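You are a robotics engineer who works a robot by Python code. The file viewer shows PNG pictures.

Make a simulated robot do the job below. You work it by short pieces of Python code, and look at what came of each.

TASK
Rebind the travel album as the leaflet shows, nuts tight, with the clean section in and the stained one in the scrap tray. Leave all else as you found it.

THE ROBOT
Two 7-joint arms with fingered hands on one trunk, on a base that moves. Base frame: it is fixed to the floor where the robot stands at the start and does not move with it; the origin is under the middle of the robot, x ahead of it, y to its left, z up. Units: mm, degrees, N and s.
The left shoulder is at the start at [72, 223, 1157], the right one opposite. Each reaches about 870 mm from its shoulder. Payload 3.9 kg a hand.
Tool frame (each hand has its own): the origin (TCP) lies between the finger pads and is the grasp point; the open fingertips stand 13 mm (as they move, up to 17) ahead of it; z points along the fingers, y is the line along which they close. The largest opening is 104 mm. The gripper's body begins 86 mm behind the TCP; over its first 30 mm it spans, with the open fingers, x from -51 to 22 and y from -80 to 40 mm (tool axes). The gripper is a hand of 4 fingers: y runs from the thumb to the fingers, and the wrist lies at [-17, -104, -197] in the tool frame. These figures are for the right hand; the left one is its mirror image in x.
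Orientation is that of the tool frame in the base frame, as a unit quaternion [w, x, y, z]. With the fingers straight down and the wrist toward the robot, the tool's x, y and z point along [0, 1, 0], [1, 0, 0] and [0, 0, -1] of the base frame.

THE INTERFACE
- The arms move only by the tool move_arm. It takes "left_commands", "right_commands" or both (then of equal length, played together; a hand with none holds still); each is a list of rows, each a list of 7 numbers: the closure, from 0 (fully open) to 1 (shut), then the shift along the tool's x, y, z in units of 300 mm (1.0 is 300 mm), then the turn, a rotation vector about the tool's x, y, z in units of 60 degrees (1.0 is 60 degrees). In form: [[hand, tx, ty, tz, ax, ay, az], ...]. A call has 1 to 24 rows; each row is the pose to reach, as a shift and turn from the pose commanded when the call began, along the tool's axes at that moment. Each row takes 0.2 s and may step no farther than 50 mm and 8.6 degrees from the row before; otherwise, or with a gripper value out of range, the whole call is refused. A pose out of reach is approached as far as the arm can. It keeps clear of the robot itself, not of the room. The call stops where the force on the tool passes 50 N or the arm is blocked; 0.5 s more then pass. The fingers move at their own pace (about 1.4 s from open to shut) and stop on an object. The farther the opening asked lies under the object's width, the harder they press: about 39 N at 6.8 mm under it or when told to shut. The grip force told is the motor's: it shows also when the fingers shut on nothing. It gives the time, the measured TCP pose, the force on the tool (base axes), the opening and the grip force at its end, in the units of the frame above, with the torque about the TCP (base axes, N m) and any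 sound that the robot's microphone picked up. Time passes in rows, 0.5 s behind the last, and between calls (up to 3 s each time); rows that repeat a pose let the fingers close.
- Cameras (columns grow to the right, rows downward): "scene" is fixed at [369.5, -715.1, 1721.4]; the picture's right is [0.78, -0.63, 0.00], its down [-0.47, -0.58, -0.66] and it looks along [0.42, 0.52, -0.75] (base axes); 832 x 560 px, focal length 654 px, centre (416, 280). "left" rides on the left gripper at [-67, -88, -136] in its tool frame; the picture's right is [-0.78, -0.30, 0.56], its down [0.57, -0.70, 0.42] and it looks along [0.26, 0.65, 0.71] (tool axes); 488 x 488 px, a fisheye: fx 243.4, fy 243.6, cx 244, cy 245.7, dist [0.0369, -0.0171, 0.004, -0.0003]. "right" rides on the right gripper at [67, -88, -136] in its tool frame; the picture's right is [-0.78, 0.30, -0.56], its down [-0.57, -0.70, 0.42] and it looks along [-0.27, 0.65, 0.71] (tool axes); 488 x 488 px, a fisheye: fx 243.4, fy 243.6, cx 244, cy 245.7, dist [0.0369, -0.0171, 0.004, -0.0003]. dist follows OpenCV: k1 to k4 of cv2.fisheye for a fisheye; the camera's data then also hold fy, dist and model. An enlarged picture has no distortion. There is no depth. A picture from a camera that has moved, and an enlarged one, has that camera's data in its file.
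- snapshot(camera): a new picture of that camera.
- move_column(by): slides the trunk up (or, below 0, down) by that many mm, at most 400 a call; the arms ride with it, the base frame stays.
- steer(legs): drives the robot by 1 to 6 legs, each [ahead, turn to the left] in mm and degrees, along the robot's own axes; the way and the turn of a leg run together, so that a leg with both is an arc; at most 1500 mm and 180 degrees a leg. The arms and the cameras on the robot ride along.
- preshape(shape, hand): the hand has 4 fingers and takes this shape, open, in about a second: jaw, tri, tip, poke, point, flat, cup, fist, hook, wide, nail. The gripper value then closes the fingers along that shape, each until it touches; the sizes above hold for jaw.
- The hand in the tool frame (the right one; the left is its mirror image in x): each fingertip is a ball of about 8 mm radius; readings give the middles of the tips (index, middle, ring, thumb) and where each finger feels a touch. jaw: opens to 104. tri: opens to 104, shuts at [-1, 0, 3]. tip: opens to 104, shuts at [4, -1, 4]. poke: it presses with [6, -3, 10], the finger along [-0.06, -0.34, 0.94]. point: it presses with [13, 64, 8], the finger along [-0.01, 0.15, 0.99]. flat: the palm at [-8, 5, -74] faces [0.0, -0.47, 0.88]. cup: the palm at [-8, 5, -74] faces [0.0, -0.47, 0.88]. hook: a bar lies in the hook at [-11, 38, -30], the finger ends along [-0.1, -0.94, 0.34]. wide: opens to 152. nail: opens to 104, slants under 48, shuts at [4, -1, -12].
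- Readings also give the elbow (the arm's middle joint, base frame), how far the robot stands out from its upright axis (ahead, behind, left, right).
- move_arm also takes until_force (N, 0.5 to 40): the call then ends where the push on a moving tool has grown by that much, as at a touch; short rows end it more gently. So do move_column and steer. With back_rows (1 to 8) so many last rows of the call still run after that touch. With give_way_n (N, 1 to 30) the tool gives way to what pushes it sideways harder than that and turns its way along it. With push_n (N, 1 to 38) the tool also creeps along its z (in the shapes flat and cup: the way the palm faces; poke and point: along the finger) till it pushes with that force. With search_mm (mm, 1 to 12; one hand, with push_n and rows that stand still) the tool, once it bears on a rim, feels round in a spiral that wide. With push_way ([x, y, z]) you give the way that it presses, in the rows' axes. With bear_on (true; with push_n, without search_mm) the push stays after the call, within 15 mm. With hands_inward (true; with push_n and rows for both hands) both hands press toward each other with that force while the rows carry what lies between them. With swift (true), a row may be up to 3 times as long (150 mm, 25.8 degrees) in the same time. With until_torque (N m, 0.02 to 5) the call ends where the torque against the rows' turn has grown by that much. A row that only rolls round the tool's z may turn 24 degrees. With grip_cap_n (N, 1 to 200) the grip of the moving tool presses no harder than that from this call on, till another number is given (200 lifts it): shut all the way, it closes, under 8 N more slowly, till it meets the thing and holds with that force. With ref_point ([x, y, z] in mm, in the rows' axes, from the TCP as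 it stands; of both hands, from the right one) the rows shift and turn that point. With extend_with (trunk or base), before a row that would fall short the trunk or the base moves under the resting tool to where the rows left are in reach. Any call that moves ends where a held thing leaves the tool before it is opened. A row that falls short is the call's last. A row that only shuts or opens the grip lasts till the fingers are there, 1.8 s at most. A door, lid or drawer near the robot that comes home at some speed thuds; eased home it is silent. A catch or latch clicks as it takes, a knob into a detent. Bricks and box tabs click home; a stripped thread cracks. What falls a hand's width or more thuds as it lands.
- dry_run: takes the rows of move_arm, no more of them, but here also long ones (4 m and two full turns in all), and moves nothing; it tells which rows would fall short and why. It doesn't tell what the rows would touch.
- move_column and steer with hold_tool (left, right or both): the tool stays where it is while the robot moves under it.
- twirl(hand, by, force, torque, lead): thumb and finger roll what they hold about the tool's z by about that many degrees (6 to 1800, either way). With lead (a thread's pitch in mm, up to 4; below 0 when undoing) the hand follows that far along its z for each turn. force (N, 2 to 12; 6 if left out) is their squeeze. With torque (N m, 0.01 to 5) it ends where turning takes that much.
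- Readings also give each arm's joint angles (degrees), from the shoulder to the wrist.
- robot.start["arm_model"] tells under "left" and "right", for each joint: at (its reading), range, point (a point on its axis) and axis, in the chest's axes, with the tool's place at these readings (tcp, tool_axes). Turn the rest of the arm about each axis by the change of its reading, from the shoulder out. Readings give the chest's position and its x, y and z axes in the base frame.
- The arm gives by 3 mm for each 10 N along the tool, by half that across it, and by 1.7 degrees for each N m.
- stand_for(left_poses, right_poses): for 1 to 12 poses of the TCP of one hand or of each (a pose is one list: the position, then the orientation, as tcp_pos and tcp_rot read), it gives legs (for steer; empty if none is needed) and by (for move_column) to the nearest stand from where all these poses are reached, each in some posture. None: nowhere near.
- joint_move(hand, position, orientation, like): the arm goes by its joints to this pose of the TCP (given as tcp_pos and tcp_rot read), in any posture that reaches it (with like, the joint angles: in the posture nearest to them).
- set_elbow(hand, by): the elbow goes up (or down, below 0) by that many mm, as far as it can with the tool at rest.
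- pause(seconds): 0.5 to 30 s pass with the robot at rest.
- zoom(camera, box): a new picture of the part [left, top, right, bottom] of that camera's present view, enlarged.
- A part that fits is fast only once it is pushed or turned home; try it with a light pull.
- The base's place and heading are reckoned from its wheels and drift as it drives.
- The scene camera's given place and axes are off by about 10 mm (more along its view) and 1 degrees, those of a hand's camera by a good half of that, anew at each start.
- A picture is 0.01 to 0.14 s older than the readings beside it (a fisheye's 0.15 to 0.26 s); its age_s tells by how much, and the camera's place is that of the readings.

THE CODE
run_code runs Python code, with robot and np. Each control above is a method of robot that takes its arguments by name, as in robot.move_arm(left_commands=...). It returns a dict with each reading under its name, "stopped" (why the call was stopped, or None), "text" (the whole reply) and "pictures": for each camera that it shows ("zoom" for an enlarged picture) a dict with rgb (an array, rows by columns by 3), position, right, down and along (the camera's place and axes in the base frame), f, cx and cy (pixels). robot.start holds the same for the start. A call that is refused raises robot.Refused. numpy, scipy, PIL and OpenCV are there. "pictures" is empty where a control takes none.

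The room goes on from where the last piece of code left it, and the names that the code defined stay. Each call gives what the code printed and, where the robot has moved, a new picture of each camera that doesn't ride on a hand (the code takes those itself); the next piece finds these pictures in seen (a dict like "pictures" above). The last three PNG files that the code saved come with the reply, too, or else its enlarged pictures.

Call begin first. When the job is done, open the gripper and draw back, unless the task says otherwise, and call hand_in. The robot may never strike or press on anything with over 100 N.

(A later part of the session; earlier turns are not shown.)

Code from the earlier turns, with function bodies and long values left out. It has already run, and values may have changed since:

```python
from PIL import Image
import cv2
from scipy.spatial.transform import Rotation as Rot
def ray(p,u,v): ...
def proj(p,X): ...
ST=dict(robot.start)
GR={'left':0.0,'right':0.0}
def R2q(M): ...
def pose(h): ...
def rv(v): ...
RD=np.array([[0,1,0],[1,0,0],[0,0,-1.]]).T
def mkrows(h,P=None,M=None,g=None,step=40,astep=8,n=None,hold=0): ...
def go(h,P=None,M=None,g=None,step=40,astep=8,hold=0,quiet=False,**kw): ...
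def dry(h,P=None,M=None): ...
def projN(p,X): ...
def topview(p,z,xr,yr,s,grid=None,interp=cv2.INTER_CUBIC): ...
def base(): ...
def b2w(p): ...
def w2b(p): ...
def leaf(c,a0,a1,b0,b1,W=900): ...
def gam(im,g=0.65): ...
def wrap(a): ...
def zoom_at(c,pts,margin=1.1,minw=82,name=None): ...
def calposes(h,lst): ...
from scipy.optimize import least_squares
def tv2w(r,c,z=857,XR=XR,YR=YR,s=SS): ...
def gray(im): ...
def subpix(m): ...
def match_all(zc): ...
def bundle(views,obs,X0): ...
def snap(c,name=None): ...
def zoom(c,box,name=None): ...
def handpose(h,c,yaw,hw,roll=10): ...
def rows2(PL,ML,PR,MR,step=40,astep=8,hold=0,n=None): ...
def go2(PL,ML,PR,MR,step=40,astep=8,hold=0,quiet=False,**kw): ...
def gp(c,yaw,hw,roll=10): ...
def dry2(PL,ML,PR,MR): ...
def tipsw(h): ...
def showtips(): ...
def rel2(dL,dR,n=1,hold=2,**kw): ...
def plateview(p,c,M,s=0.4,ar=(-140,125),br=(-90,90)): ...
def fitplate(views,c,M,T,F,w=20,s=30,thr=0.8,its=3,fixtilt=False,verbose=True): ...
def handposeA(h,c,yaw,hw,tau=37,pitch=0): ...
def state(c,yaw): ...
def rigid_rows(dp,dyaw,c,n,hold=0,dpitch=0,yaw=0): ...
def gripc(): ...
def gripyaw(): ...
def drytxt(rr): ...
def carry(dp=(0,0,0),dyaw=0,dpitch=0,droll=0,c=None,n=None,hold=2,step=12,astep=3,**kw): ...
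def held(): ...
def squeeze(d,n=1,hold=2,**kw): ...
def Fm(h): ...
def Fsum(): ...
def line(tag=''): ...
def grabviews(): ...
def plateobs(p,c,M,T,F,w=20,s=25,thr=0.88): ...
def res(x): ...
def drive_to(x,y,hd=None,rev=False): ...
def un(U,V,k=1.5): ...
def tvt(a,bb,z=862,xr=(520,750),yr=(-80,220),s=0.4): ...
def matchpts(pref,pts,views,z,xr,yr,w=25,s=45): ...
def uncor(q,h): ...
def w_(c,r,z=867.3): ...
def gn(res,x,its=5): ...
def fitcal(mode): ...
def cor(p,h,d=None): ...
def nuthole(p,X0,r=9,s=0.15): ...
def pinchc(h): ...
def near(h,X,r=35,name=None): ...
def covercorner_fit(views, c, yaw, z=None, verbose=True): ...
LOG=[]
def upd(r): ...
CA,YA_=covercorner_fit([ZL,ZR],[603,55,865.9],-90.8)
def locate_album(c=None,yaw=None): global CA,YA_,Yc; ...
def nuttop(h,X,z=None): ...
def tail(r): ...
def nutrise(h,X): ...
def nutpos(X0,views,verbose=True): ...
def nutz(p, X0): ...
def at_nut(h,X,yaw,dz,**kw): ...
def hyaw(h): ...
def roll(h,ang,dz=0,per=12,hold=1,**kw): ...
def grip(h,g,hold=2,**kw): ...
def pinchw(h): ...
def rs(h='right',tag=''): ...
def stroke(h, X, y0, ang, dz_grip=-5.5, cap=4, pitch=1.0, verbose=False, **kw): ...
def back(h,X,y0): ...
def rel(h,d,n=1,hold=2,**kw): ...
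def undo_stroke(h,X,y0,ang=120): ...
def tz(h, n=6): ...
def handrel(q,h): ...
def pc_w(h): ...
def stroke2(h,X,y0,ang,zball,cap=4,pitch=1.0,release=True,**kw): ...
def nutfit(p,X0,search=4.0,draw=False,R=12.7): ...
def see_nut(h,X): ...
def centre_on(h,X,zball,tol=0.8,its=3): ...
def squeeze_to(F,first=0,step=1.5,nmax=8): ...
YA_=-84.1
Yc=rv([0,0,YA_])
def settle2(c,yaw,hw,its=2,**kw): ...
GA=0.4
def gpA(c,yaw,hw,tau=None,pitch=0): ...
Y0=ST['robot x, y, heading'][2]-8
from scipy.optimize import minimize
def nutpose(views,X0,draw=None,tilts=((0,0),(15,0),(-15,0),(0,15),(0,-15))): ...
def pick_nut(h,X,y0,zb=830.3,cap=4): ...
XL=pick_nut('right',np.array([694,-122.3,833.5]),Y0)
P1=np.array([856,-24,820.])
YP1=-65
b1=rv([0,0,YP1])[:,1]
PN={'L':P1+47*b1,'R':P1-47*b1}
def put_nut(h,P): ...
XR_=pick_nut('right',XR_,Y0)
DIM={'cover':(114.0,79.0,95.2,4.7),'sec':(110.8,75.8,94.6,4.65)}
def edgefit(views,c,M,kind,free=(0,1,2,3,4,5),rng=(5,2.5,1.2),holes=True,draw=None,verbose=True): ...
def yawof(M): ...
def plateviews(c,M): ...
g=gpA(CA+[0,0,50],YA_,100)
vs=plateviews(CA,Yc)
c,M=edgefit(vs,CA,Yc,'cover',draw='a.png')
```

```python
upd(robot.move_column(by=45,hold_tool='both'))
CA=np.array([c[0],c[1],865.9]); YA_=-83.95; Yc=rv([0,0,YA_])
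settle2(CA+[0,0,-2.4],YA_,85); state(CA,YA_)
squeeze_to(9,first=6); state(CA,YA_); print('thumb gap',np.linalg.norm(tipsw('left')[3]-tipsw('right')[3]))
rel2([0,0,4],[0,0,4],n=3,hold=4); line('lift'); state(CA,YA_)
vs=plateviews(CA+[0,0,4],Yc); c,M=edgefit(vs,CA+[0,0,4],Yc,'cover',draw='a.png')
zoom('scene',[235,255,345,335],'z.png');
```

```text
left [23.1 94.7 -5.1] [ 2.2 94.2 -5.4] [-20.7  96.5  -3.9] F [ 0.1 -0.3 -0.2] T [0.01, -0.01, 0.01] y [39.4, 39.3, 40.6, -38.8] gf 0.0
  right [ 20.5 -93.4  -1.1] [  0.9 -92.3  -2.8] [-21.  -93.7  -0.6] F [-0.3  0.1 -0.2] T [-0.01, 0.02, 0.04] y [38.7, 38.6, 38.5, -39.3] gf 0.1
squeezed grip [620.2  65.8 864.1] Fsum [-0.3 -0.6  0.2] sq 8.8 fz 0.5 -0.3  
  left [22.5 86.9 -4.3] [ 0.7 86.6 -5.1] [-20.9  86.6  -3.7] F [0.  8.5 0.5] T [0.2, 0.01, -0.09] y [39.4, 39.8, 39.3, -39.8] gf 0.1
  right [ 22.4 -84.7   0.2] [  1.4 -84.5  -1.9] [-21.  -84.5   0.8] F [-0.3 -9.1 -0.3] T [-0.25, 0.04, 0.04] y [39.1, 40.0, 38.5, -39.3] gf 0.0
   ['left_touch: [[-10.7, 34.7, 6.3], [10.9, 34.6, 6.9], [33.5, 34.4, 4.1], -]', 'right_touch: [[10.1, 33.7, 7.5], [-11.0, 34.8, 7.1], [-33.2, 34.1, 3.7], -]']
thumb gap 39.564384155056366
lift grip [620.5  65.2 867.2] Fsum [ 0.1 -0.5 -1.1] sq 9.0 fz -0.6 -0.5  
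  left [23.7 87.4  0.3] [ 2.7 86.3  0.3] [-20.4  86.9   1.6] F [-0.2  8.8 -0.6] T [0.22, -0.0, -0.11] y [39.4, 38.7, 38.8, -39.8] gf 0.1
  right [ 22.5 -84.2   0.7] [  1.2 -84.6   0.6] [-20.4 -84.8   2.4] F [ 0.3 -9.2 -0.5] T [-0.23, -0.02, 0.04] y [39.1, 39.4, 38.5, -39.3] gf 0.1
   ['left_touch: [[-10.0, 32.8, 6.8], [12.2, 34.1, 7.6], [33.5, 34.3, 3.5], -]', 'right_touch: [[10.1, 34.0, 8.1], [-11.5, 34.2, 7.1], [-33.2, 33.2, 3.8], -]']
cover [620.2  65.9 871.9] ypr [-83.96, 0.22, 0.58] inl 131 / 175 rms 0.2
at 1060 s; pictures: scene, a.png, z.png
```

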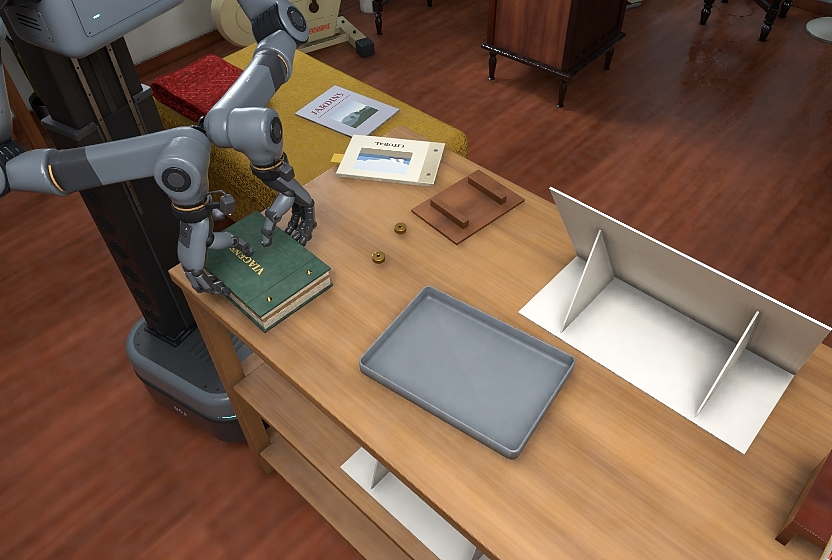

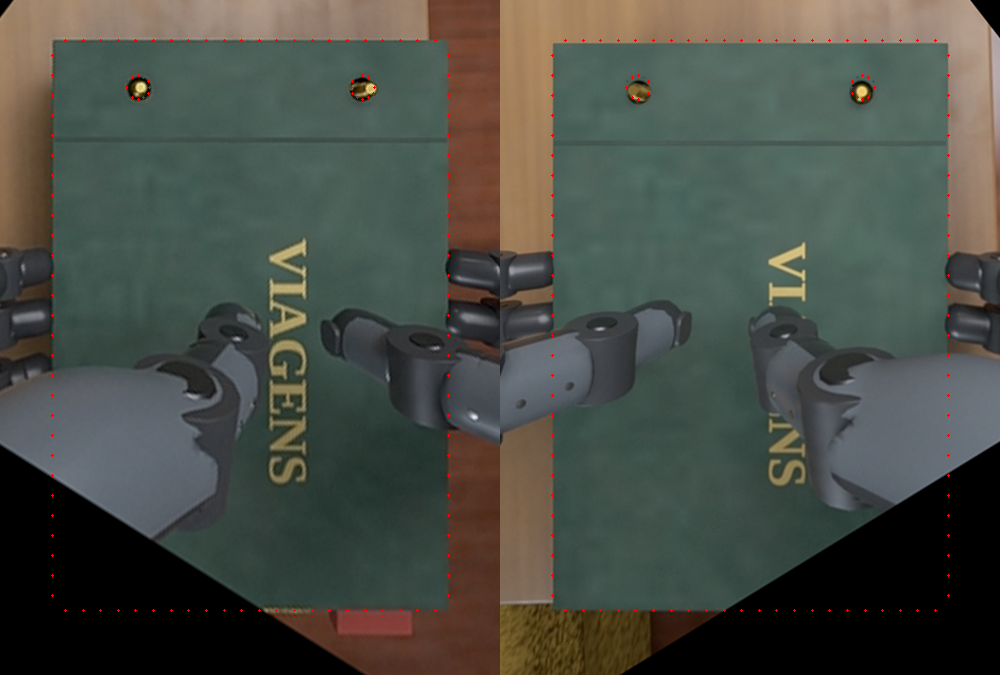

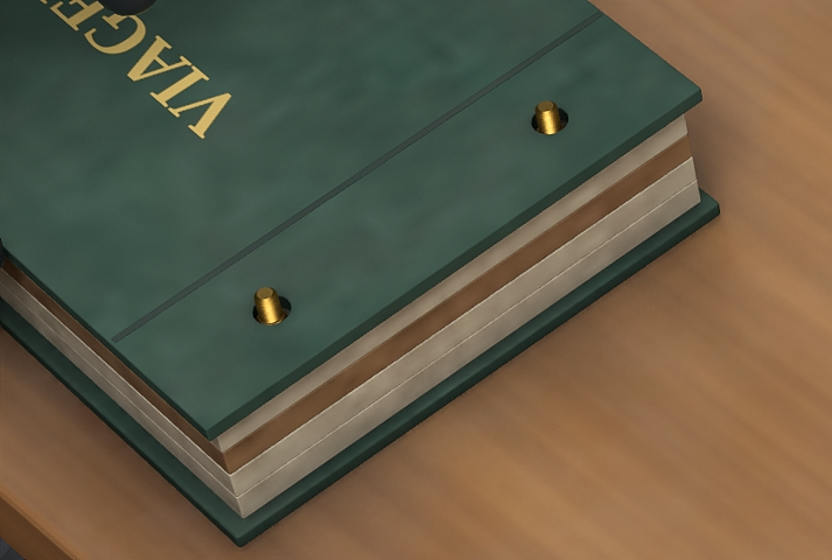

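```python
rel2([0,0,12],[0,0,12],n=6,hold=3); line()
rel2([0,0,20],[0,0,20],n=4,hold=2); line(); held()
def heldpose(kind,up,draw=None):
    c=gripc()+[0,0,up]; M=rv([0,0,gripyaw()]); vs=plateviews(c,M); return edgefit(vs,c,M,kind,draw=draw,rng=(7,4,2,1.2))
P1=np.array([858,-23.2,0.]); YP1=-65.4
g=gripc(); tg=np.array([P1[0],P1[1],g[2]]); 
print(drytxt(rigid_rows((tg-g)*0.6,10,g,10)))
carry(dp=(tg-g)*0.6,dyaw=10,n=16); line(); print(ST['left_joint angles'],ST['right_joint angles'])
g=gripc(); print(drytxt(rigid_rows(tg-g-[0,0,20],wrap(YP1-gripyaw()),g,10)))
```

```text
grip [620.7  65.  879.5] Fsum [ 0.2  0.2 -0.9] sq 8.7 fz -0.6 -0.4  
 grip [619.6  65.7 899.6] Fsum [-0.3  0.6 -1. ] sq 8.9 fz -0.6 -0.4  
  left [21.4 85.6 -0.2] [ 1.  85.3 -0.9] [-21.4  86.3  -0.1] F [-0.   9.2 -0.6] T [0.24, -0.02, -0.06] y [38.5, 38.7, 39.1, -39.8] gf 0.0
  right [ 21.3 -85.   -0. ] [  0.4 -85.2  -1.2] [-21.3 -86.8   0.3] F [-0.3 -8.7 -0.4] T [-0.18, 0.03, 0.07] y [38.5, 39.4, 40.1, -39.3] gf 0.1
   ['left_touch: [[-10.0, 34.2, 7.7], [10.6, 35.1, 7.3], [32.3, 33.7, 4.5], -]', 'right_touch: [[9.7, 34.8, 6.2], [-11.5, 35.0, 6.6], [-33.3, 34.5, 4.4], -]']
  grip [619.6  65.7 899.6] -83.27
every row is in reach
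 grip [764.5  12.1 899.8] Fsum [ 0.1  0.5 -1.6] sq 8.5 fz -1.3 -0.4  
[37.8, 25.3, -54.7, 91.0, 39.9, -93.7, 148.0] [22.3, 13.0, -35.0, 93.2, 17.7, -103.0, 137.1]
every row is in reach
at 1068 s; pictures: scene
```

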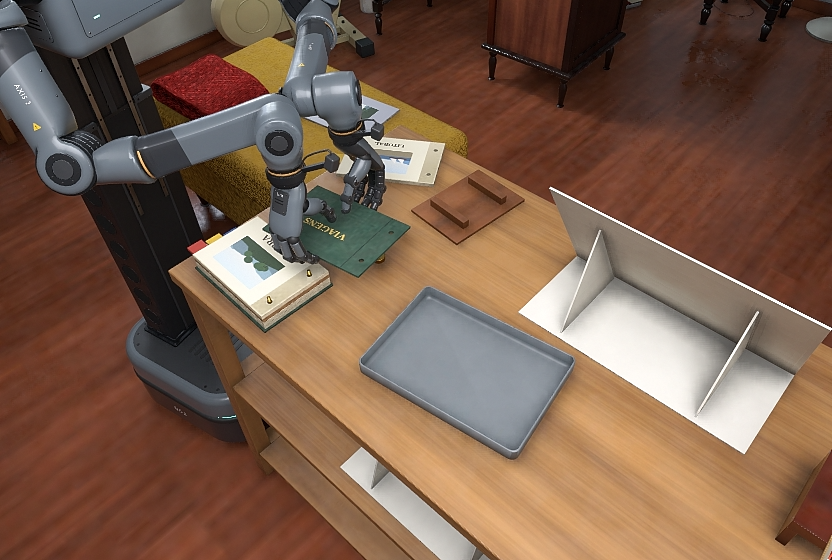

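```python
g=gripc(); carry(dp=tg-g,dyaw=wrap(YP1-gripyaw()),n=12); line(); print(ST['left_joint angles'],ST['right_joint angles'])
upd(robot.move_column(by=-45)); upd(robot.pause(seconds=0.5)); line(); held()
c,M=heldpose('cover',2,'a.png')
zoom('scene',[300,180,480,320],'z.png');
```

```text
grip [858.1 -23.5 899.2] Fsum [ 0.1  0.4 -1.7] sq 8.3 fz -1.2 -0.5  
[44.0, 33.4, -56.4, 83.2, 50.0, -86.3, 148.3] [44.3, 9.7, -46.3, 68.1, 32.3, -91.6, 136.8]
 grip [857.4 -23.8 853.4] Fsum [ 0.2  0.2 -0.8] sq 8.6 fz -0.7 -0.1  
  left [20.9 85.1 -3.7] [ 0.5 84.4 -4.4] [-20.9  85.5  -3.1] F [-0.1  8.7 -0.7] T [0.19, 0.01, -0.08] y [38.5, 38.7, 39.3, -39.8] gf 0.2
  right [ 21.7 -85.2   4.4] [  0.8 -85.3   2.8] [-21.7 -85.4   2.4] F [ 0.3 -8.5 -0.1] T [-0.17, -0.04, 0.04] y [38.7, 39.4, 39.4, -39.3] gf 0.1
   ['left_touch: [[-9.4, 33.3, 8.2], [10.7, 34.8, 6.9], [33.1, 34.2, 3.7], -]', 'right_touch: [[9.4, 33.8, 7.9], [-10.3, 33.6, 5.8], [-32.9, 34.6, 3.9], -]']
  grip [857.4 -23.8 853.4] -66.13
cover [856.9 -22.9 857. ] ypr [-65.55, -3.76, -2.21] inl 146 / 182 rms 0.26
at 1073 s; pictures: scene, a.png, z.png
```

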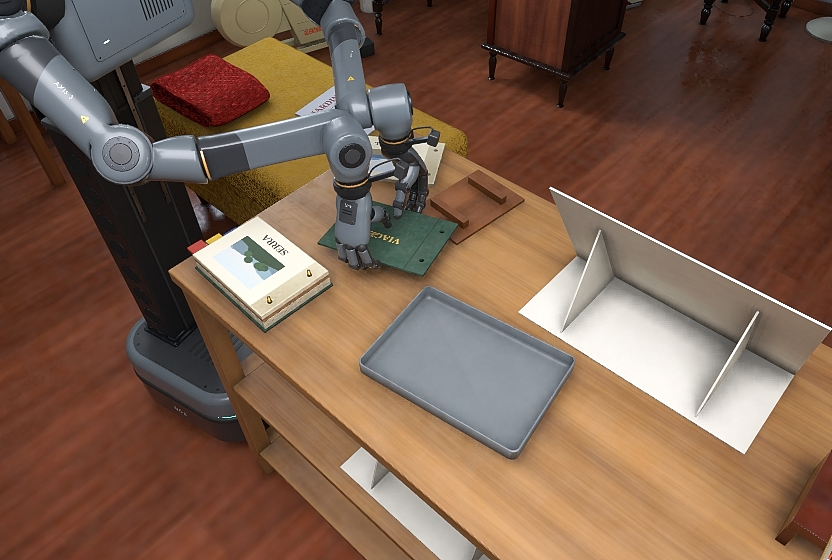

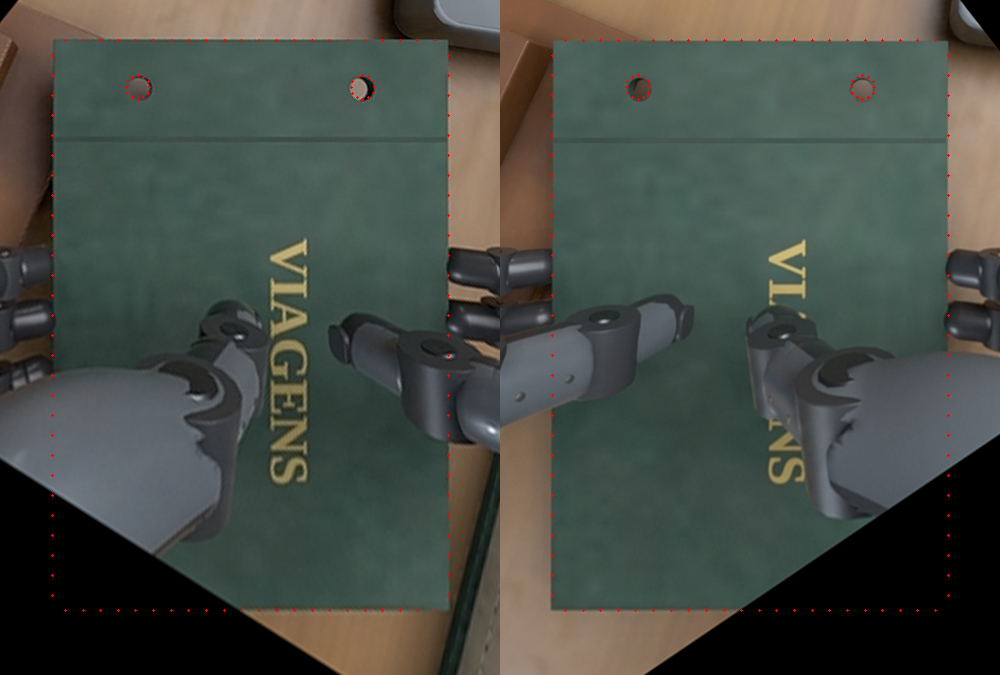

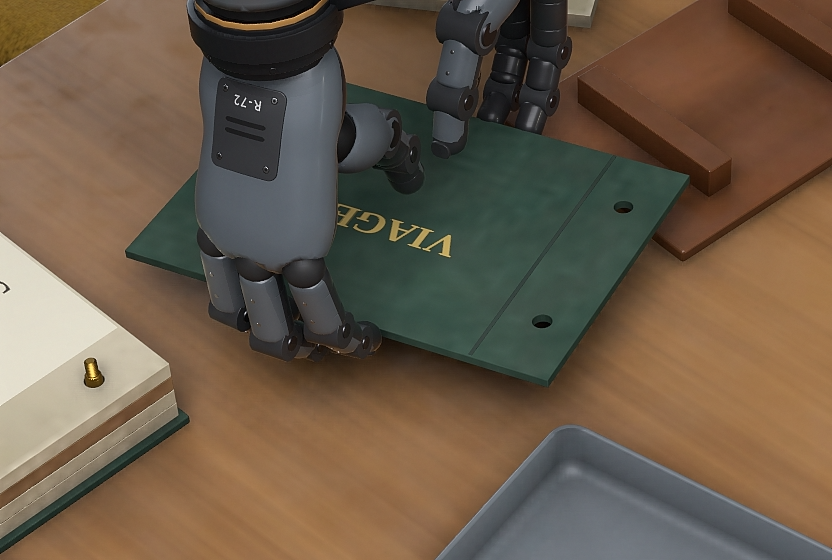

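```python
def level(c,M,target=None,dz=0,yaw=None):
    y,p_,r_=Rot.from_matrix(M).as_euler('ZYX',degrees=True)
    dp=np.zeros(3) if target is None else np.array([target[0]-c[0],target[1]-c[1],0]); dp[2]=dz
    carry(dp=dp,dyaw=0 if yaw is None else wrap(yaw-y),dpitch=-p_,droll=-r_,c=c,step=4,astep=1.5,hold=3)
level(c,M,P1,dz=-9); line(); c,M=heldpose('cover',2)
def lower_until(step=1.5,nmax=12,thr=0.2):
    for i in range(nmax):
        carry(dp=[0,0,-step],hold=4); f=line(i)
        if f[2]>thr: return True
    return False
lower_until(); held(); c,M=heldpose('cover',2)
```

```text
grip [858.3 -23.3 844.3] Fsum [ 0.2  0.1 -1.2] sq 8.3 fz -0.6 -0.6  
cover [858.5 -22.3 847.1] ypr [-66.14, 0.53, 0.63] inl 124 / 158 rms 0.2
0 grip [858.6 -22.8 843.8] Fsum [-0.1  0.1 -1.5] sq 8.5 fz -0.9 -0.6  
1 grip [858.5 -23.8 842. ] Fsum [-0.  -0.2 -1.3] sq 8.7 fz -0.4 -0.9  
2 grip [858.5 -24.5 839.5] Fsum [-0.5 -0.1 -1.1] sq 8.6 fz -0.6 -0.5  
3 grip [858.4 -23.6 838.9] Fsum [-0.1 -0.3 -1.7] sq 8.2 fz -0.7 -1.0  
4 grip [859.  -24.1 838.3] Fsum [ 0.3  0.  -0.3] sq 8.4 fz -0.2 -0.1  
5 grip [858.8 -23.7 838. ] Fsum [0.2 0.5 2.1] sq 8.1 fz 0.6 1.4  
  left [21.4 86.6 -1.3] [ 1.  85.4 -2.1] [-21.4  87.3  -0.1] F [0.  8.4 0.7] T [0.16, 0.02, -0.1] y [38.5, 38.7, 40.4, -39.8] gf 0.1
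  right [ 21.2 -86.9  -0.9] [  0.2 -87.   -0.8] [-21.2 -87.1   2.4] F [ 0.2 -7.8  1.4] T [-0.25, 0.01, 0.07] y [38.7, 39.4, 38.3, -39.3] gf 0.0
   ['left_touch: [[-10.0, 32.3, 7.1], [11.0, 34.3, 6.8], [33.0, 32.7, 3.2], -]', 'right_touch: [[9.9, 33.0, 6.5], [-11.1, 34.1, 6.6], [-33.7, 33.0, 3.5], -]']
  grip [858.8 -23.7 838. ] -65.66
cover [858.3 -23.1 839.9] ypr [-65.66, 0.0, 0.44] inl 118 / 187 rms 0.25
at 1083 s; pictures: scene, 1161_zoom.png, 1169_zoom.png, 1171_zoom.png
```

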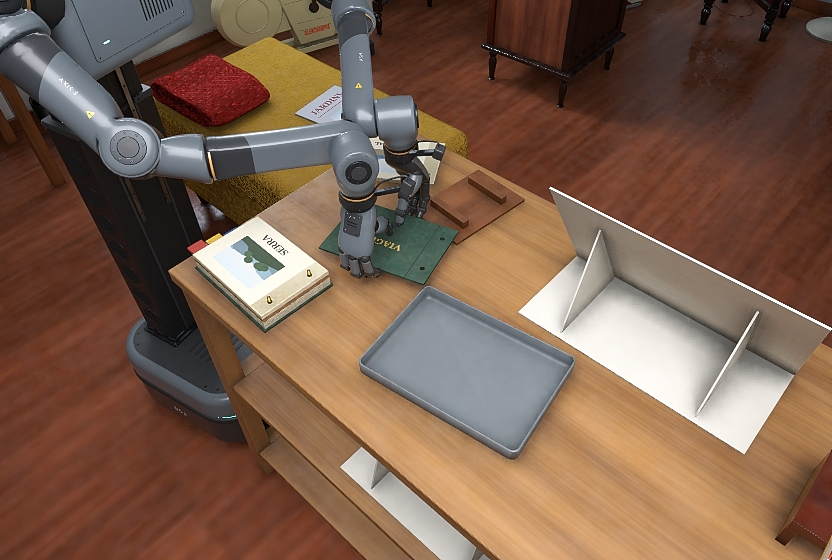

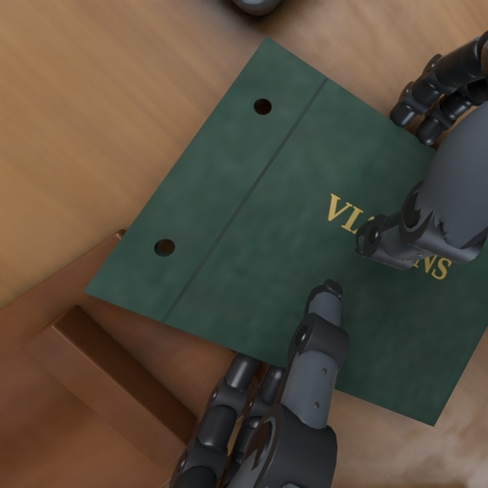

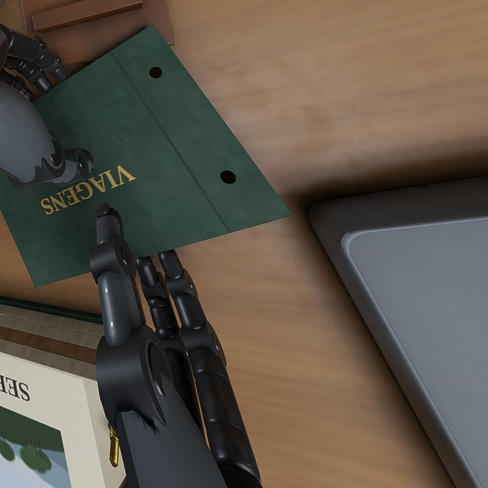

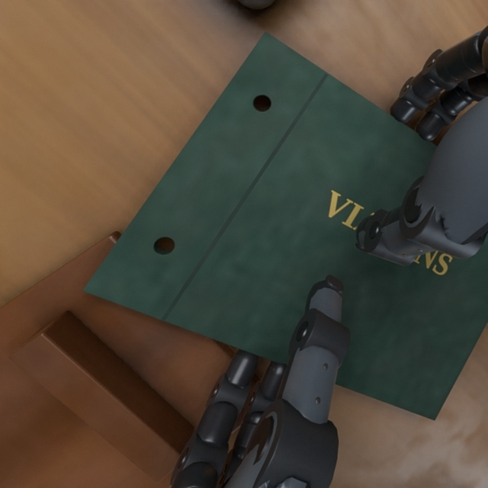

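```python
def release(out=6,up=55):
    squeeze(-3,n=3,hold=1); squeeze(-3,n=3,hold=2); line('loose'); squeeze(-out,n=2,hold=1); rel2([0,0,up],[0,0,up],n=5,hold=2); line('up')
release(out=5,up=45)
vs=plateviews(c,M); CCP,MCP=edgefit(vs,c*[1,1,0]+[0,0,838],rv([0,0,yawof(M)]),'cover')
upd(robot.move_column(by=45))
CR=CA+[0,0,-4]
go2(*gpA(CR+[0,0,60],YA_,92),step=25,quiet=True)
settle2(CR+[0,0,24],YA_,86,its=1)
vs=plateviews(CR,Yc); c,M=edgefit(vs,CR,Yc,'sec'); c,M=edgefit(vs,CR,Yc,'sec',free=(0,1,5),draw='a.png')
```

```text
loose grip [858.8 -22.9 837.3] Fsum [-0.  -0.1  0.9] sq 1.6 fz 0.4 0.5  
up grip [858.  -23.4 881.8] Fsum [-0.1  0.1  0. ] sq -0.1 fz 0.1 -0.1  
cover [858.5 -23.6 841.6] ypr [-65.48, 0.05, 0.61] inl 150 / 194 rms 0.24
sec [620.4  66.  861.1] ypr [-84.07, -0.16, 0.58] inl 181 / 192 rms 0.21
sec [620.5  66.1 861.9] ypr [-84.11, 0.0, 0.0] inl 142 / 183 rms 0.19
at 1094 s; pictures: scene, a.png
```

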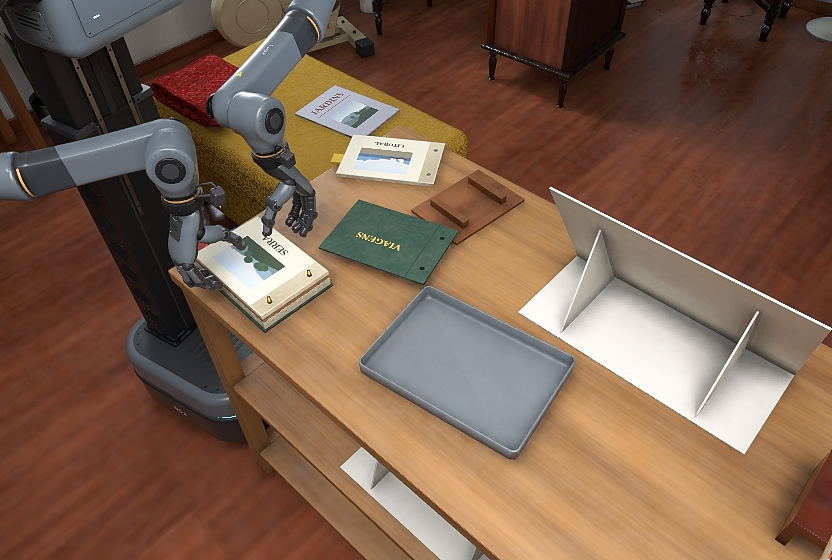

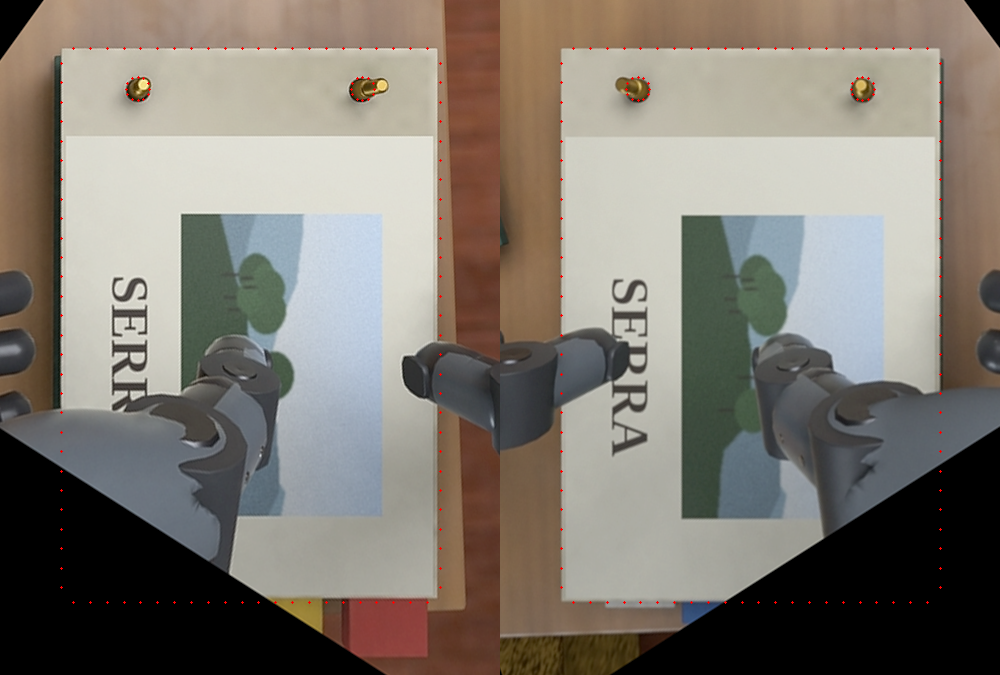

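```python
def settle2(c,yaw,hw,its=4,tol=0.9,**kw):
    g=gpA(c,yaw,hw,**kw); go2(*g,step=12,hold=2,quiet=True)
    for i in range(its-1):
        e=[g[0]-pose('left')[0],g[2]-pose('right')[0]]
        if max(abs(e[0][2]),abs(e[1][2]))<tol and max(np.abs(e[0]).max(),np.abs(e[1]).max())<1.6: break
        rel2(0.7*e[0],0.7*e[1],hold=3)
CR=np.array([c[0],c[1],861.7]); YA_=-84.1; Yc=rv([0,0,YA_])
GC=CR+Yc@[-2.5,0,-2.3]
settle2(GC,YA_,81); state(CR,YA_)
squeeze_to(10,first=5); state(CR,YA_); print('thumb gap',np.linalg.norm(tipsw('left')[3]-tipsw('right')[3]))
rel2([0,0,4.5],[0,0,4.5],n=3,hold=4); line('lift'); state(CR,YA_)
c,M=heldpose('sec',2.3)
zoom('scene',[185,235,345,345],'z.png');
```

```text
left [18.9 89.4 -2.2] [-1.9 88.4 -3.9] [-25.   89.7  -1.4] F [ 0.1 -0.2  0.1] T [-0.01, -0.02, 0.03] y [38.9, 39.1, 39.0, -39.8] gf 0.0
  right [ 18.8 -87.   -1.7] [ -1.4 -87.2  -3.8] [-23.9 -87.6  -1.4] F [ 0.2  0.2 -0. ] T [0.02, -0.0, 0.03] y [38.1, 39.3, 38.3, -39.3] gf 0.0
squeezed grip [622.1  68.  860.2] Fsum [-0.2  0.1  0. ] sq 11.1 fz 0.2 -0.2  
  left [18.6 83.7 -1.6] [-2.3 81.1 -3.4] [-24.8  83.2  -0.8] F [-0.6 11.2  0.2] T [0.26, -0.04, -0.09] y [39.2, 38.2, 38.9, -39.8] gf 0.0
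  right [ 21.1 -79.4  -2. ] [  0.8 -79.3  -4.1] [-21.6 -80.1  -1.6] F [  0.4 -11.1  -0.2] T [-0.27, -0.0, 0.09] y [38.1, 39.0, 38.3, -39.3] gf 0.1
   ['left_touch: [[-10.7, 33.8, 7.1], [12.1, 35.0, 8.1], [33.0, 33.9, 3.3], -]', 'right_touch: [[9.7, 34.0, 7.0], [-11.8, 35.5, 6.4], [-32.4, 34.4, 4.3], -]']
thumb gap 30.89168772696387
lift grip [621.2  67.4 864.2] Fsum [-0.1 -0.3 -1.7] sq 12.0 fz -0.9 -0.8  
  left [20.9 82.1  0.3] [-0.4 80.6 -0.2] [-22.9  82.8   2.4] F [-0.1 11.9 -0.9] T [0.27, -0.03, -0.06] y [38.9, 38.2, 38.9, -39.8] gf 0.1
  right [ 19.9 -80.3   3.4] [ -0.4 -80.2   1.3] [-22.8 -81.    3.8] F [  0.  -12.2  -0.8] T [-0.25, 0.05, 0.07] y [38.1, 39.0, 38.3, -39.3] gf 0.1
   ['left_touch: [[-10.0, 33.4, 8.0], [11.3, 34.9, 7.2], [32.5, 33.8, 2.8], -]', 'right_touch: [[10.1, 33.8, 6.8], [-10.5, 35.3, 7.6], [-33.0, 34.4, 4.0], -]']
sec [619.4  66.1 866.4] ypr [-83.41, 2.26, 1.1] inl 102 / 142 rms 0.27
at 1105 s; pictures: scene, z.png
```

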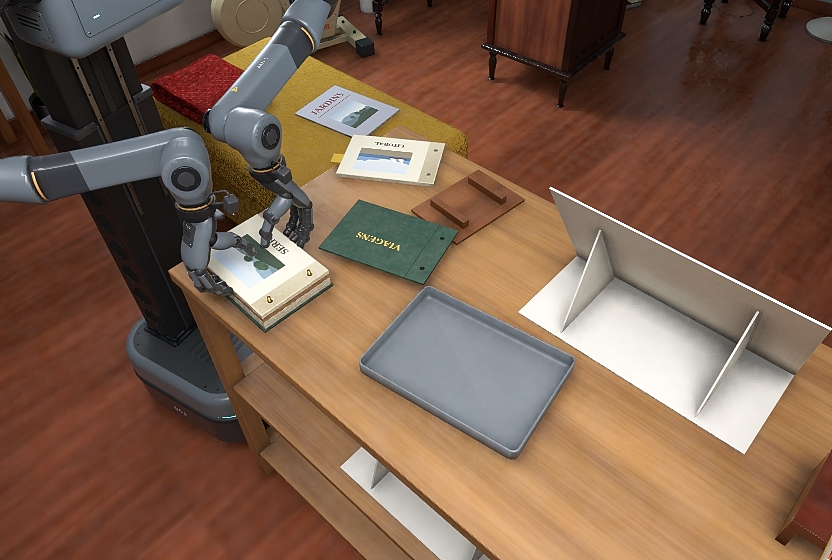

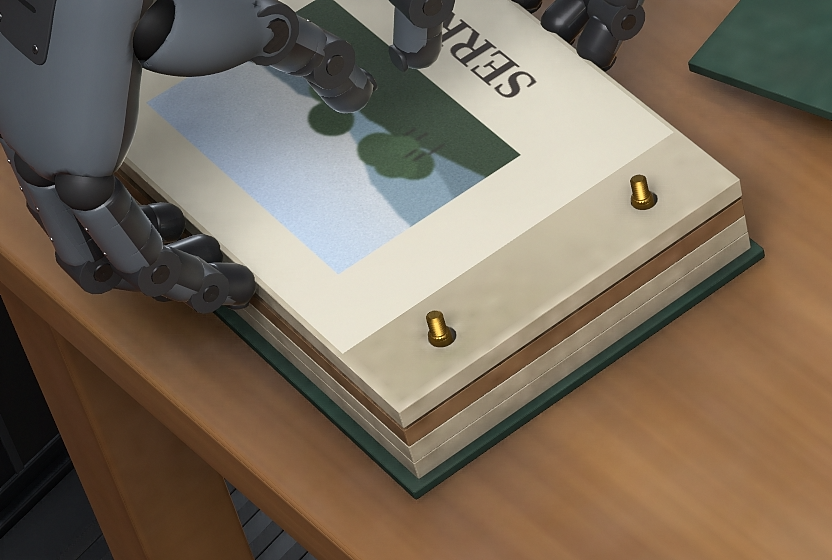

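```python
def ypr(M): return Rot.from_matrix(M).as_euler('ZYX',degrees=True)
carry(dp=[0,0,2],dpitch=-1.5,hold=4); line(); c,M=heldpose('sec',2.3)
for i in range(3):
    carry(dp=[0,0,3],dpitch=-float(np.clip(ypr(M)[1],-1,1))*0.6,hold=4); f=line(); c,M=heldpose('sec',2.3)
    if f[2]<-4 or abs(ypr(M)[1])>4: break
zoom('scene',[185,235,345,345],'z.png');
```

```text
grip [621.   68.2 866.6] Fsum [-0.  -0.1 -1.8] sq 11.8 fz -0.9 -1.0  
sec [621.2  66.3 867.5] ypr [-84.1, -2.11, -0.11] inl 131 / 184 rms 0.27
 grip [621.2  68.3 869.7] Fsum [-0.1  0.1 -2. ] sq 12.0 fz -1.1 -0.9  
sec [619.5  67.4 873.4] ypr [-83.04, -0.47, -0.18] inl 100 / 145 rms 0.27
 grip [620.7  68.2 872.4] Fsum [ 0.2 -0.1 -1.9] sq 11.5 fz -1.0 -0.9  
sec [619.9  66.6 873.6] ypr [-83.5, -0.46, 1.02] inl 113 / 172 rms 0.25
 grip [621.2  68.6 874.6] Fsum [-0.3  0.3 -1.5] sq 11.5 fz -0.5 -1.0  
sec [621.4  66.3 875.8] ypr [-83.97, -1.48, 0.12] inl 162 / 191 rms 0.25
at 1110 s; pictures: scene, z.png
```

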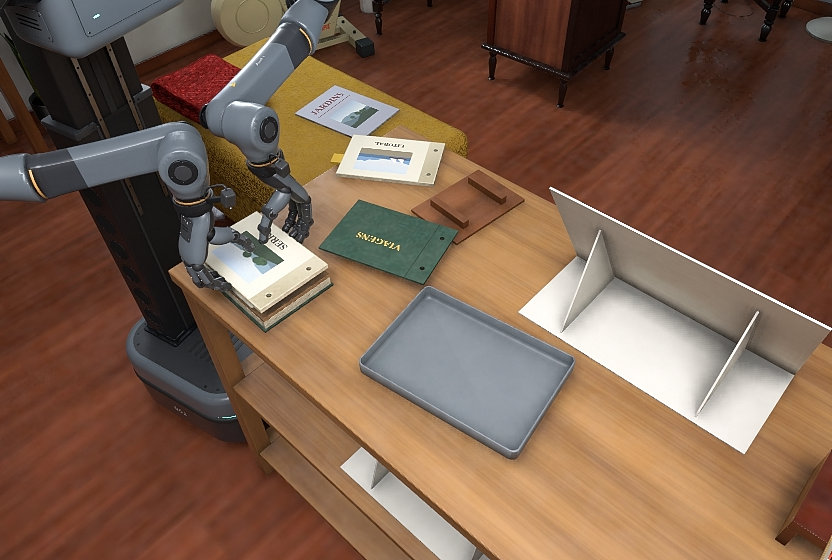

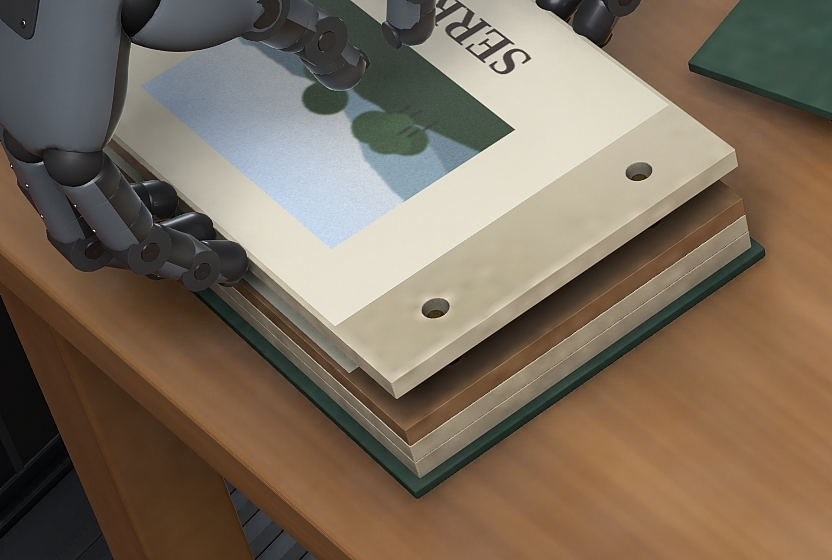

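```python
carry(dp=[0,0,10],n=5,hold=3); line(); carry(dp=[0,0,20],n=4,hold=2); line()
P1=np.array([858.4,-23.4,0.]); YP1=-65.5
g=gripc(); tg=np.array([P1[0],P1[1],g[2]])
carry(dp=(tg-g)*0.5,dyaw=9,n=14); line()
g=gripc(); carry(dp=tg-g,dyaw=wrap(YP1-gripyaw()),n=14); line()
upd(robot.move_column(by=-40)); upd(robot.pause(seconds=0.5)); held()
c,M=heldpose('sec',2.3,'a.png')
zoom('scene',[170,180,480,340],'z.png');
```

```text
grip [620.4  68.  885.9] Fsum [ 0.   0.3 -2.3] sq 11.6 fz -1.2 -1.2  
 grip [621.1  69.6 903.6] Fsum [-0.2  0.1 -1.2] sq 11.2 fz -0.8 -0.4  
 grip [739.7  22.3 904.5] Fsum [ 0.2 -0.  -1.8] sq 11.1 fz -1.2 -0.7  
 grip [858.5 -24.  902.4] Fsum [ 0.2  0.1 -1.5] sq 10.2 fz -1.2 -0.4  
  left [21.4 81.5 -5.6] [ 0.4 81.5 -6.3] [-21.4  81.6  -4.3] F [-0.1  9.7 -1.7] T [0.17, -0.03, -0.07] y [38.7, 39.1, 38.2, -39.8] gf 0.2
  right [ 21.4 -81.    5.2] [  1.2 -80.6   3. ] [-21.4 -82.1   4.7] F [-0.4 -9.8 -0.4] T [-0.24, -0.01, 0.04] y [37.7, 38.6, 39.1, -39.3] gf 0.1
   ['left_touch: [[-9.7, 33.6, 7.3], [10.7, 34.1, 6.3], [32.5, 35.2, 6.3], -]', 'right_touch: [[10.1, 34.3, 7.9], [-12.4, 34.7, 7.9], [-32.9, 34.3, 5.5], -]']
  grip [858.4 -25.2 865. ] -65.29
sec [859.8 -26.8 865. ] ypr [-65.68, -4.59, -2.33] inl 150 / 193 rms 0.25
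at 1124 s; pictures: scene, a.png, z.png
```

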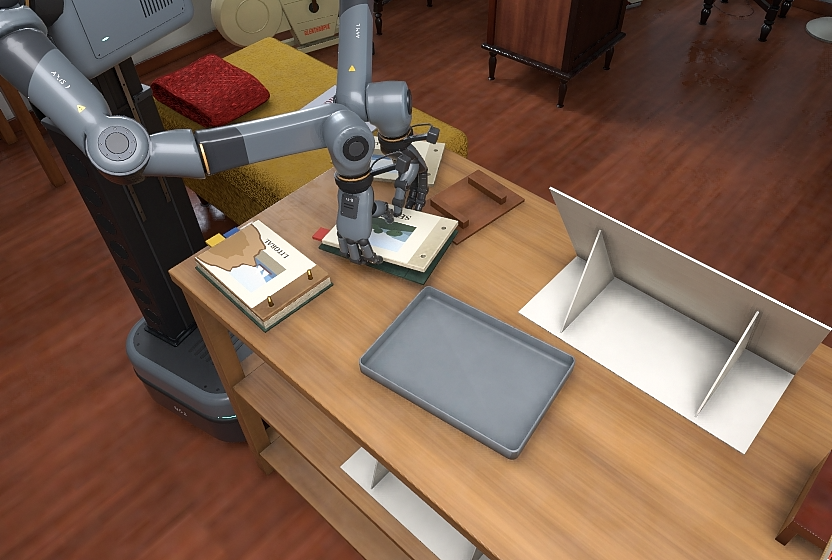

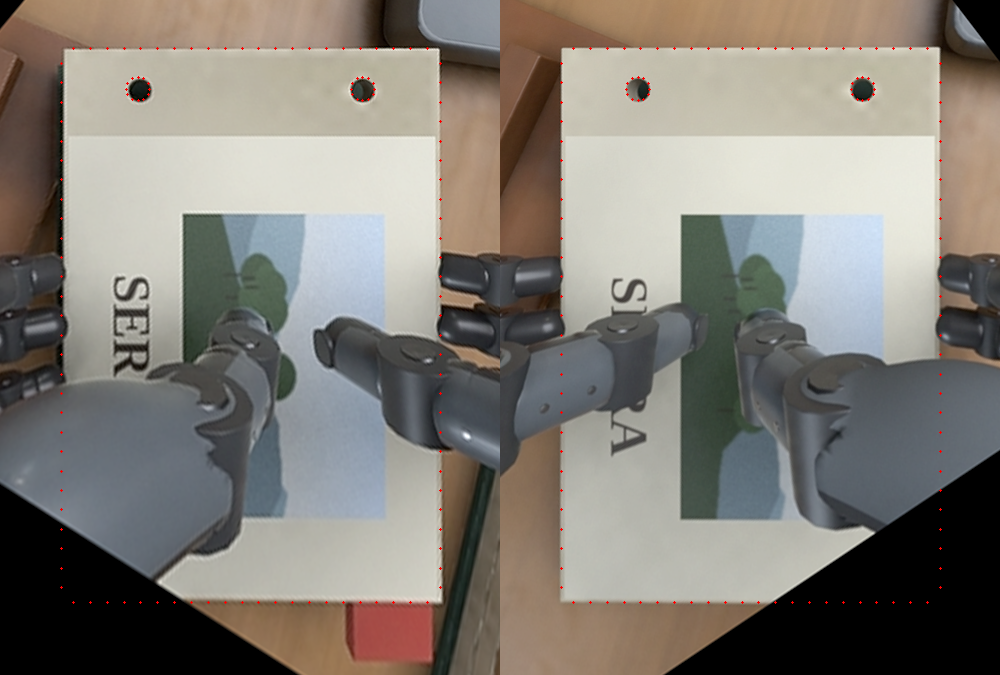

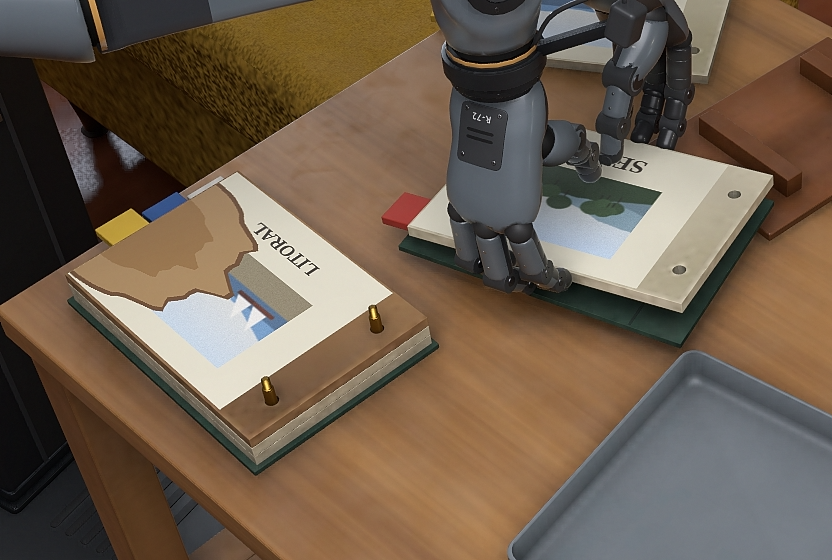

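```python
for l in LOG[-8:]: print(l['t'],l['left_tcp_pos'],l['right_tcp_pos'],l['chest position'])
tg=P1+1.5*rv([0,0,YP1])[:,0]
level(c,M,tg,dz=-6); line(); c,M=heldpose('sec',2)
level(c,M,tg,dz=-4); line(); c,M=heldpose('sec',2)
lower_until(thr=-0.2); held(); c,M=heldpose('sec',2)
```

```text
1108.9 [672.4, 62.6, 895.7] [571.4, 51.5, 895.2] [599.7, 522.9, 1347.9]
1110.0 [673.1, 62.6, 898.1] [571.9, 51.7, 897.3] [599.7, 522.9, 1347.9]
1112.1 [672.3, 61.9, 910.0] [571.3, 51.2, 907.9] [599.7, 522.8, 1347.9]
1113.8 [671.9, 63.0, 927.3] [572.9, 52.6, 928.9] [599.6, 520.9, 1347.0]
1117.5 [791.4, 24.3, 927.0] [693.8, -2.0, 928.4] [600.0, 520.9, 1346.6]
1122.2 [909.9, -14.0, 921.8] [816.8, -55.3, 929.4] [599.9, 520.7, 1347.2]
1123.4 [909.5, -14.1, 884.1] [816.3, -56.6, 892.6] [601.5, 522.1, 1308.5]
1123.9 [909.5, -14.3, 883.6] [817.4, -57.0, 892.7] [601.7, 521.7, 1308.5]
 grip [858.1 -23.7 858.2] Fsum [ 0.1 -0.1 -2.5] sq 10.2 fz -1.1 -1.3  
sec [859.4 -24.8 858.8] ypr [-65.76, 0.32, -0.3] inl 149 / 192 rms 0.2
 grip [857.  -23.3 852.4] Fsum [-0.1 -0.  -2.4] sq 10.2 fz -1.1 -1.2  
sec [857.6 -24.9 853.6] ypr [-65.97, 1.36, 0.14] inl 176 / 191 rms 0.21
0 grip [856.3 -23.7 852.7] Fsum [ 0.3  0.1 -2. ] sq 9.9 fz -1.2 -0.8  
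1 grip [857.  -23.7 851.2] Fsum [-0.2  0.2 -2.1] sq 10.8 fz -0.8 -1.2  
2 grip [857.5 -23.1 849.6] Fsum [ 0.3  0.  -2.4] sq 10.1 fz -0.9 -1.5  
3 grip [857.  -23.2 848.3] Fsum [ 0.2 -0.2 -1.5] sq 10.3 fz -0.4 -1.1  
4 grip [856.3 -23.  848.9] Fsum [-0.1 -0.6  0.6] sq 10.7 fz -0.3 1.0  
  left [21.6 82.4 -0.6] [ 1.  81.2  0.2] [-21.6  81.9   4.3] F [-0.2 10.4 -0.3] T [0.23, -0.0, -0.12] y [38.9, 38.5, 38.3, -39.8] gf 0.0
  right [ 21.2 -82.1  -3.6] [  0.4 -80.5  -3.5] [-21.2 -82.2  -0.1] F [  0.1 -11.    1. ] T [-0.32, 0.0, 0.13] y [39.3, 38.8, 39.2, -39.3] gf 0.0
   ['left_touch: [[-10.3, 35.7, 8.3], [10.9, 35.1, 6.7], [32.9, 36.4, 5.5], -]', 'right_touch: [[10.4, 33.6, 6.9], [-11.4, 36.1, 7.4], [-33.5, 33.5, 4.2], -]']
  grip [856.3 -23.  848.9] -65.67
sec [857.8 -24.6 848.9] ypr [-66.14, -0.36, -0.11] inl 169 / 191 rms 0.24
at 1135 s; pictures: scene, 1246_zoom.png, 1253_zoom.png, 1255_zoom.png
```

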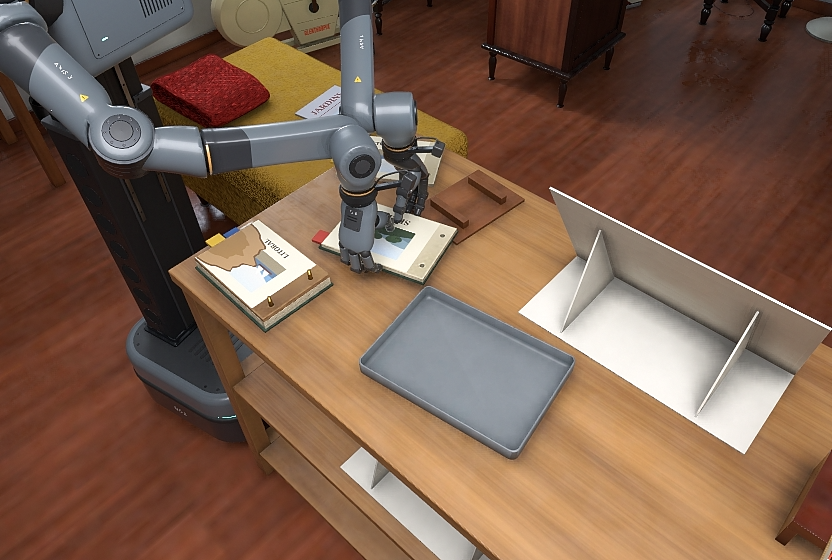

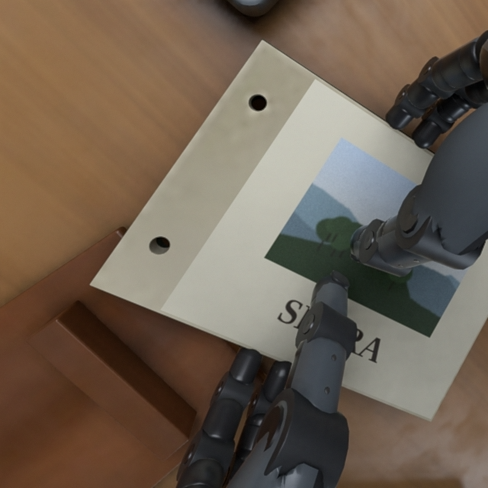

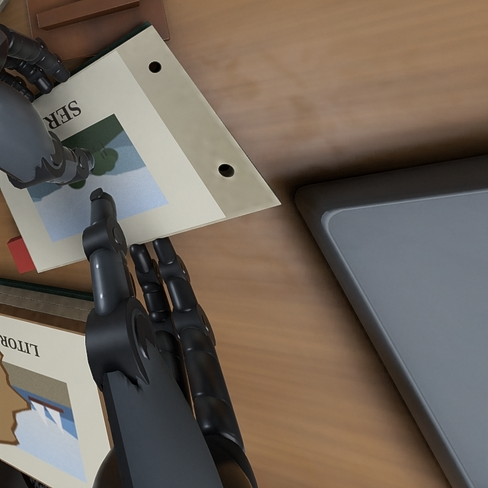

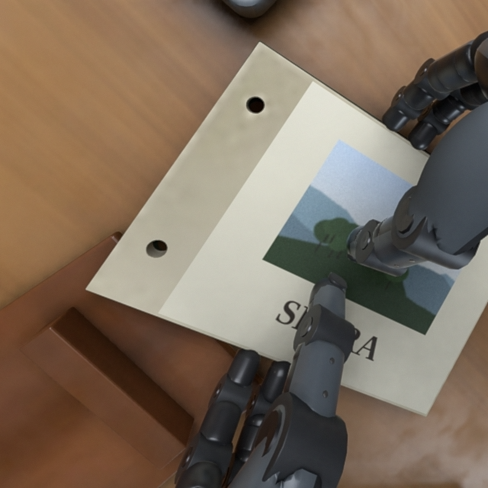

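```python
import inspect
print(base(), Fsum())
```

```text
(array([599.6, 520.4,   0. ]), array([[ 0.3,  0.9,  0. ],
       [-0.9,  0.3, -0. ],
       [-0. ,  0. ,  1. ]])) (array([ 0.7, -0.6,  0.6]), np.float64(10.908416947217287), np.float64(-0.7), np.float64(1.3))
at 1135 s; pictures: none, as the robot has not moved
```

```python
carry(dp=[0,0,-0.8],hold=4); line('low')
release(out=5,up=45)
print(pose('left')[0],pose('right')[0])
cc=np.array([857.8,-24.6,848.5]); Mm=rv([0,0,-66])
vs=plateviews(cc,Mm); out=edgefit(vs,cc,Mm,'sec',draw='red_parked')
print(out)
```

```text
low grip [856.3 -22.9 848.7] Fsum [ 0.3 -1.   2.5] sq 11.0 fz -0.4 2.9  
loose grip [857.5 -23.2 847.6] Fsum [0.7 0.2 2.3] sq 4.1 fz 0.2 2.0  
up grip [857.7 -23.5 892.3] Fsum [0.1 0.4 0.5] sq 0.2 fz 0.3 0.2  
[914.1 -13.3 915.7] [810.2 -58.4 914.8]
sec [858.  -24.6 848. ] ypr [-65.85, 0.04, 0.2] inl 142 / 197 rms 0.23
Traceback (most recent call last):
  File "code109", line 5, in <module>
    vs=plateviews(cc,Mm); out=edgefit(vs,cc,Mm,'sec',draw='red_parked')
                              ~~~~~~~^^^^^^^^^^^^^^^^^^^^^^^^^^^^^^^^^^
  File "code98", line 46, in edgefit
    Image.fromarray(np.hstack(ims)).save(draw)
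    ~~~~~~~~~~~~~~~~~~~~~~~~~~~~~~~~~~~~^^^^^^
ValueError: unknown file extension:
at 1142 s; pictures: scene, 1263_zoom.png, 1265_zoom.png
```

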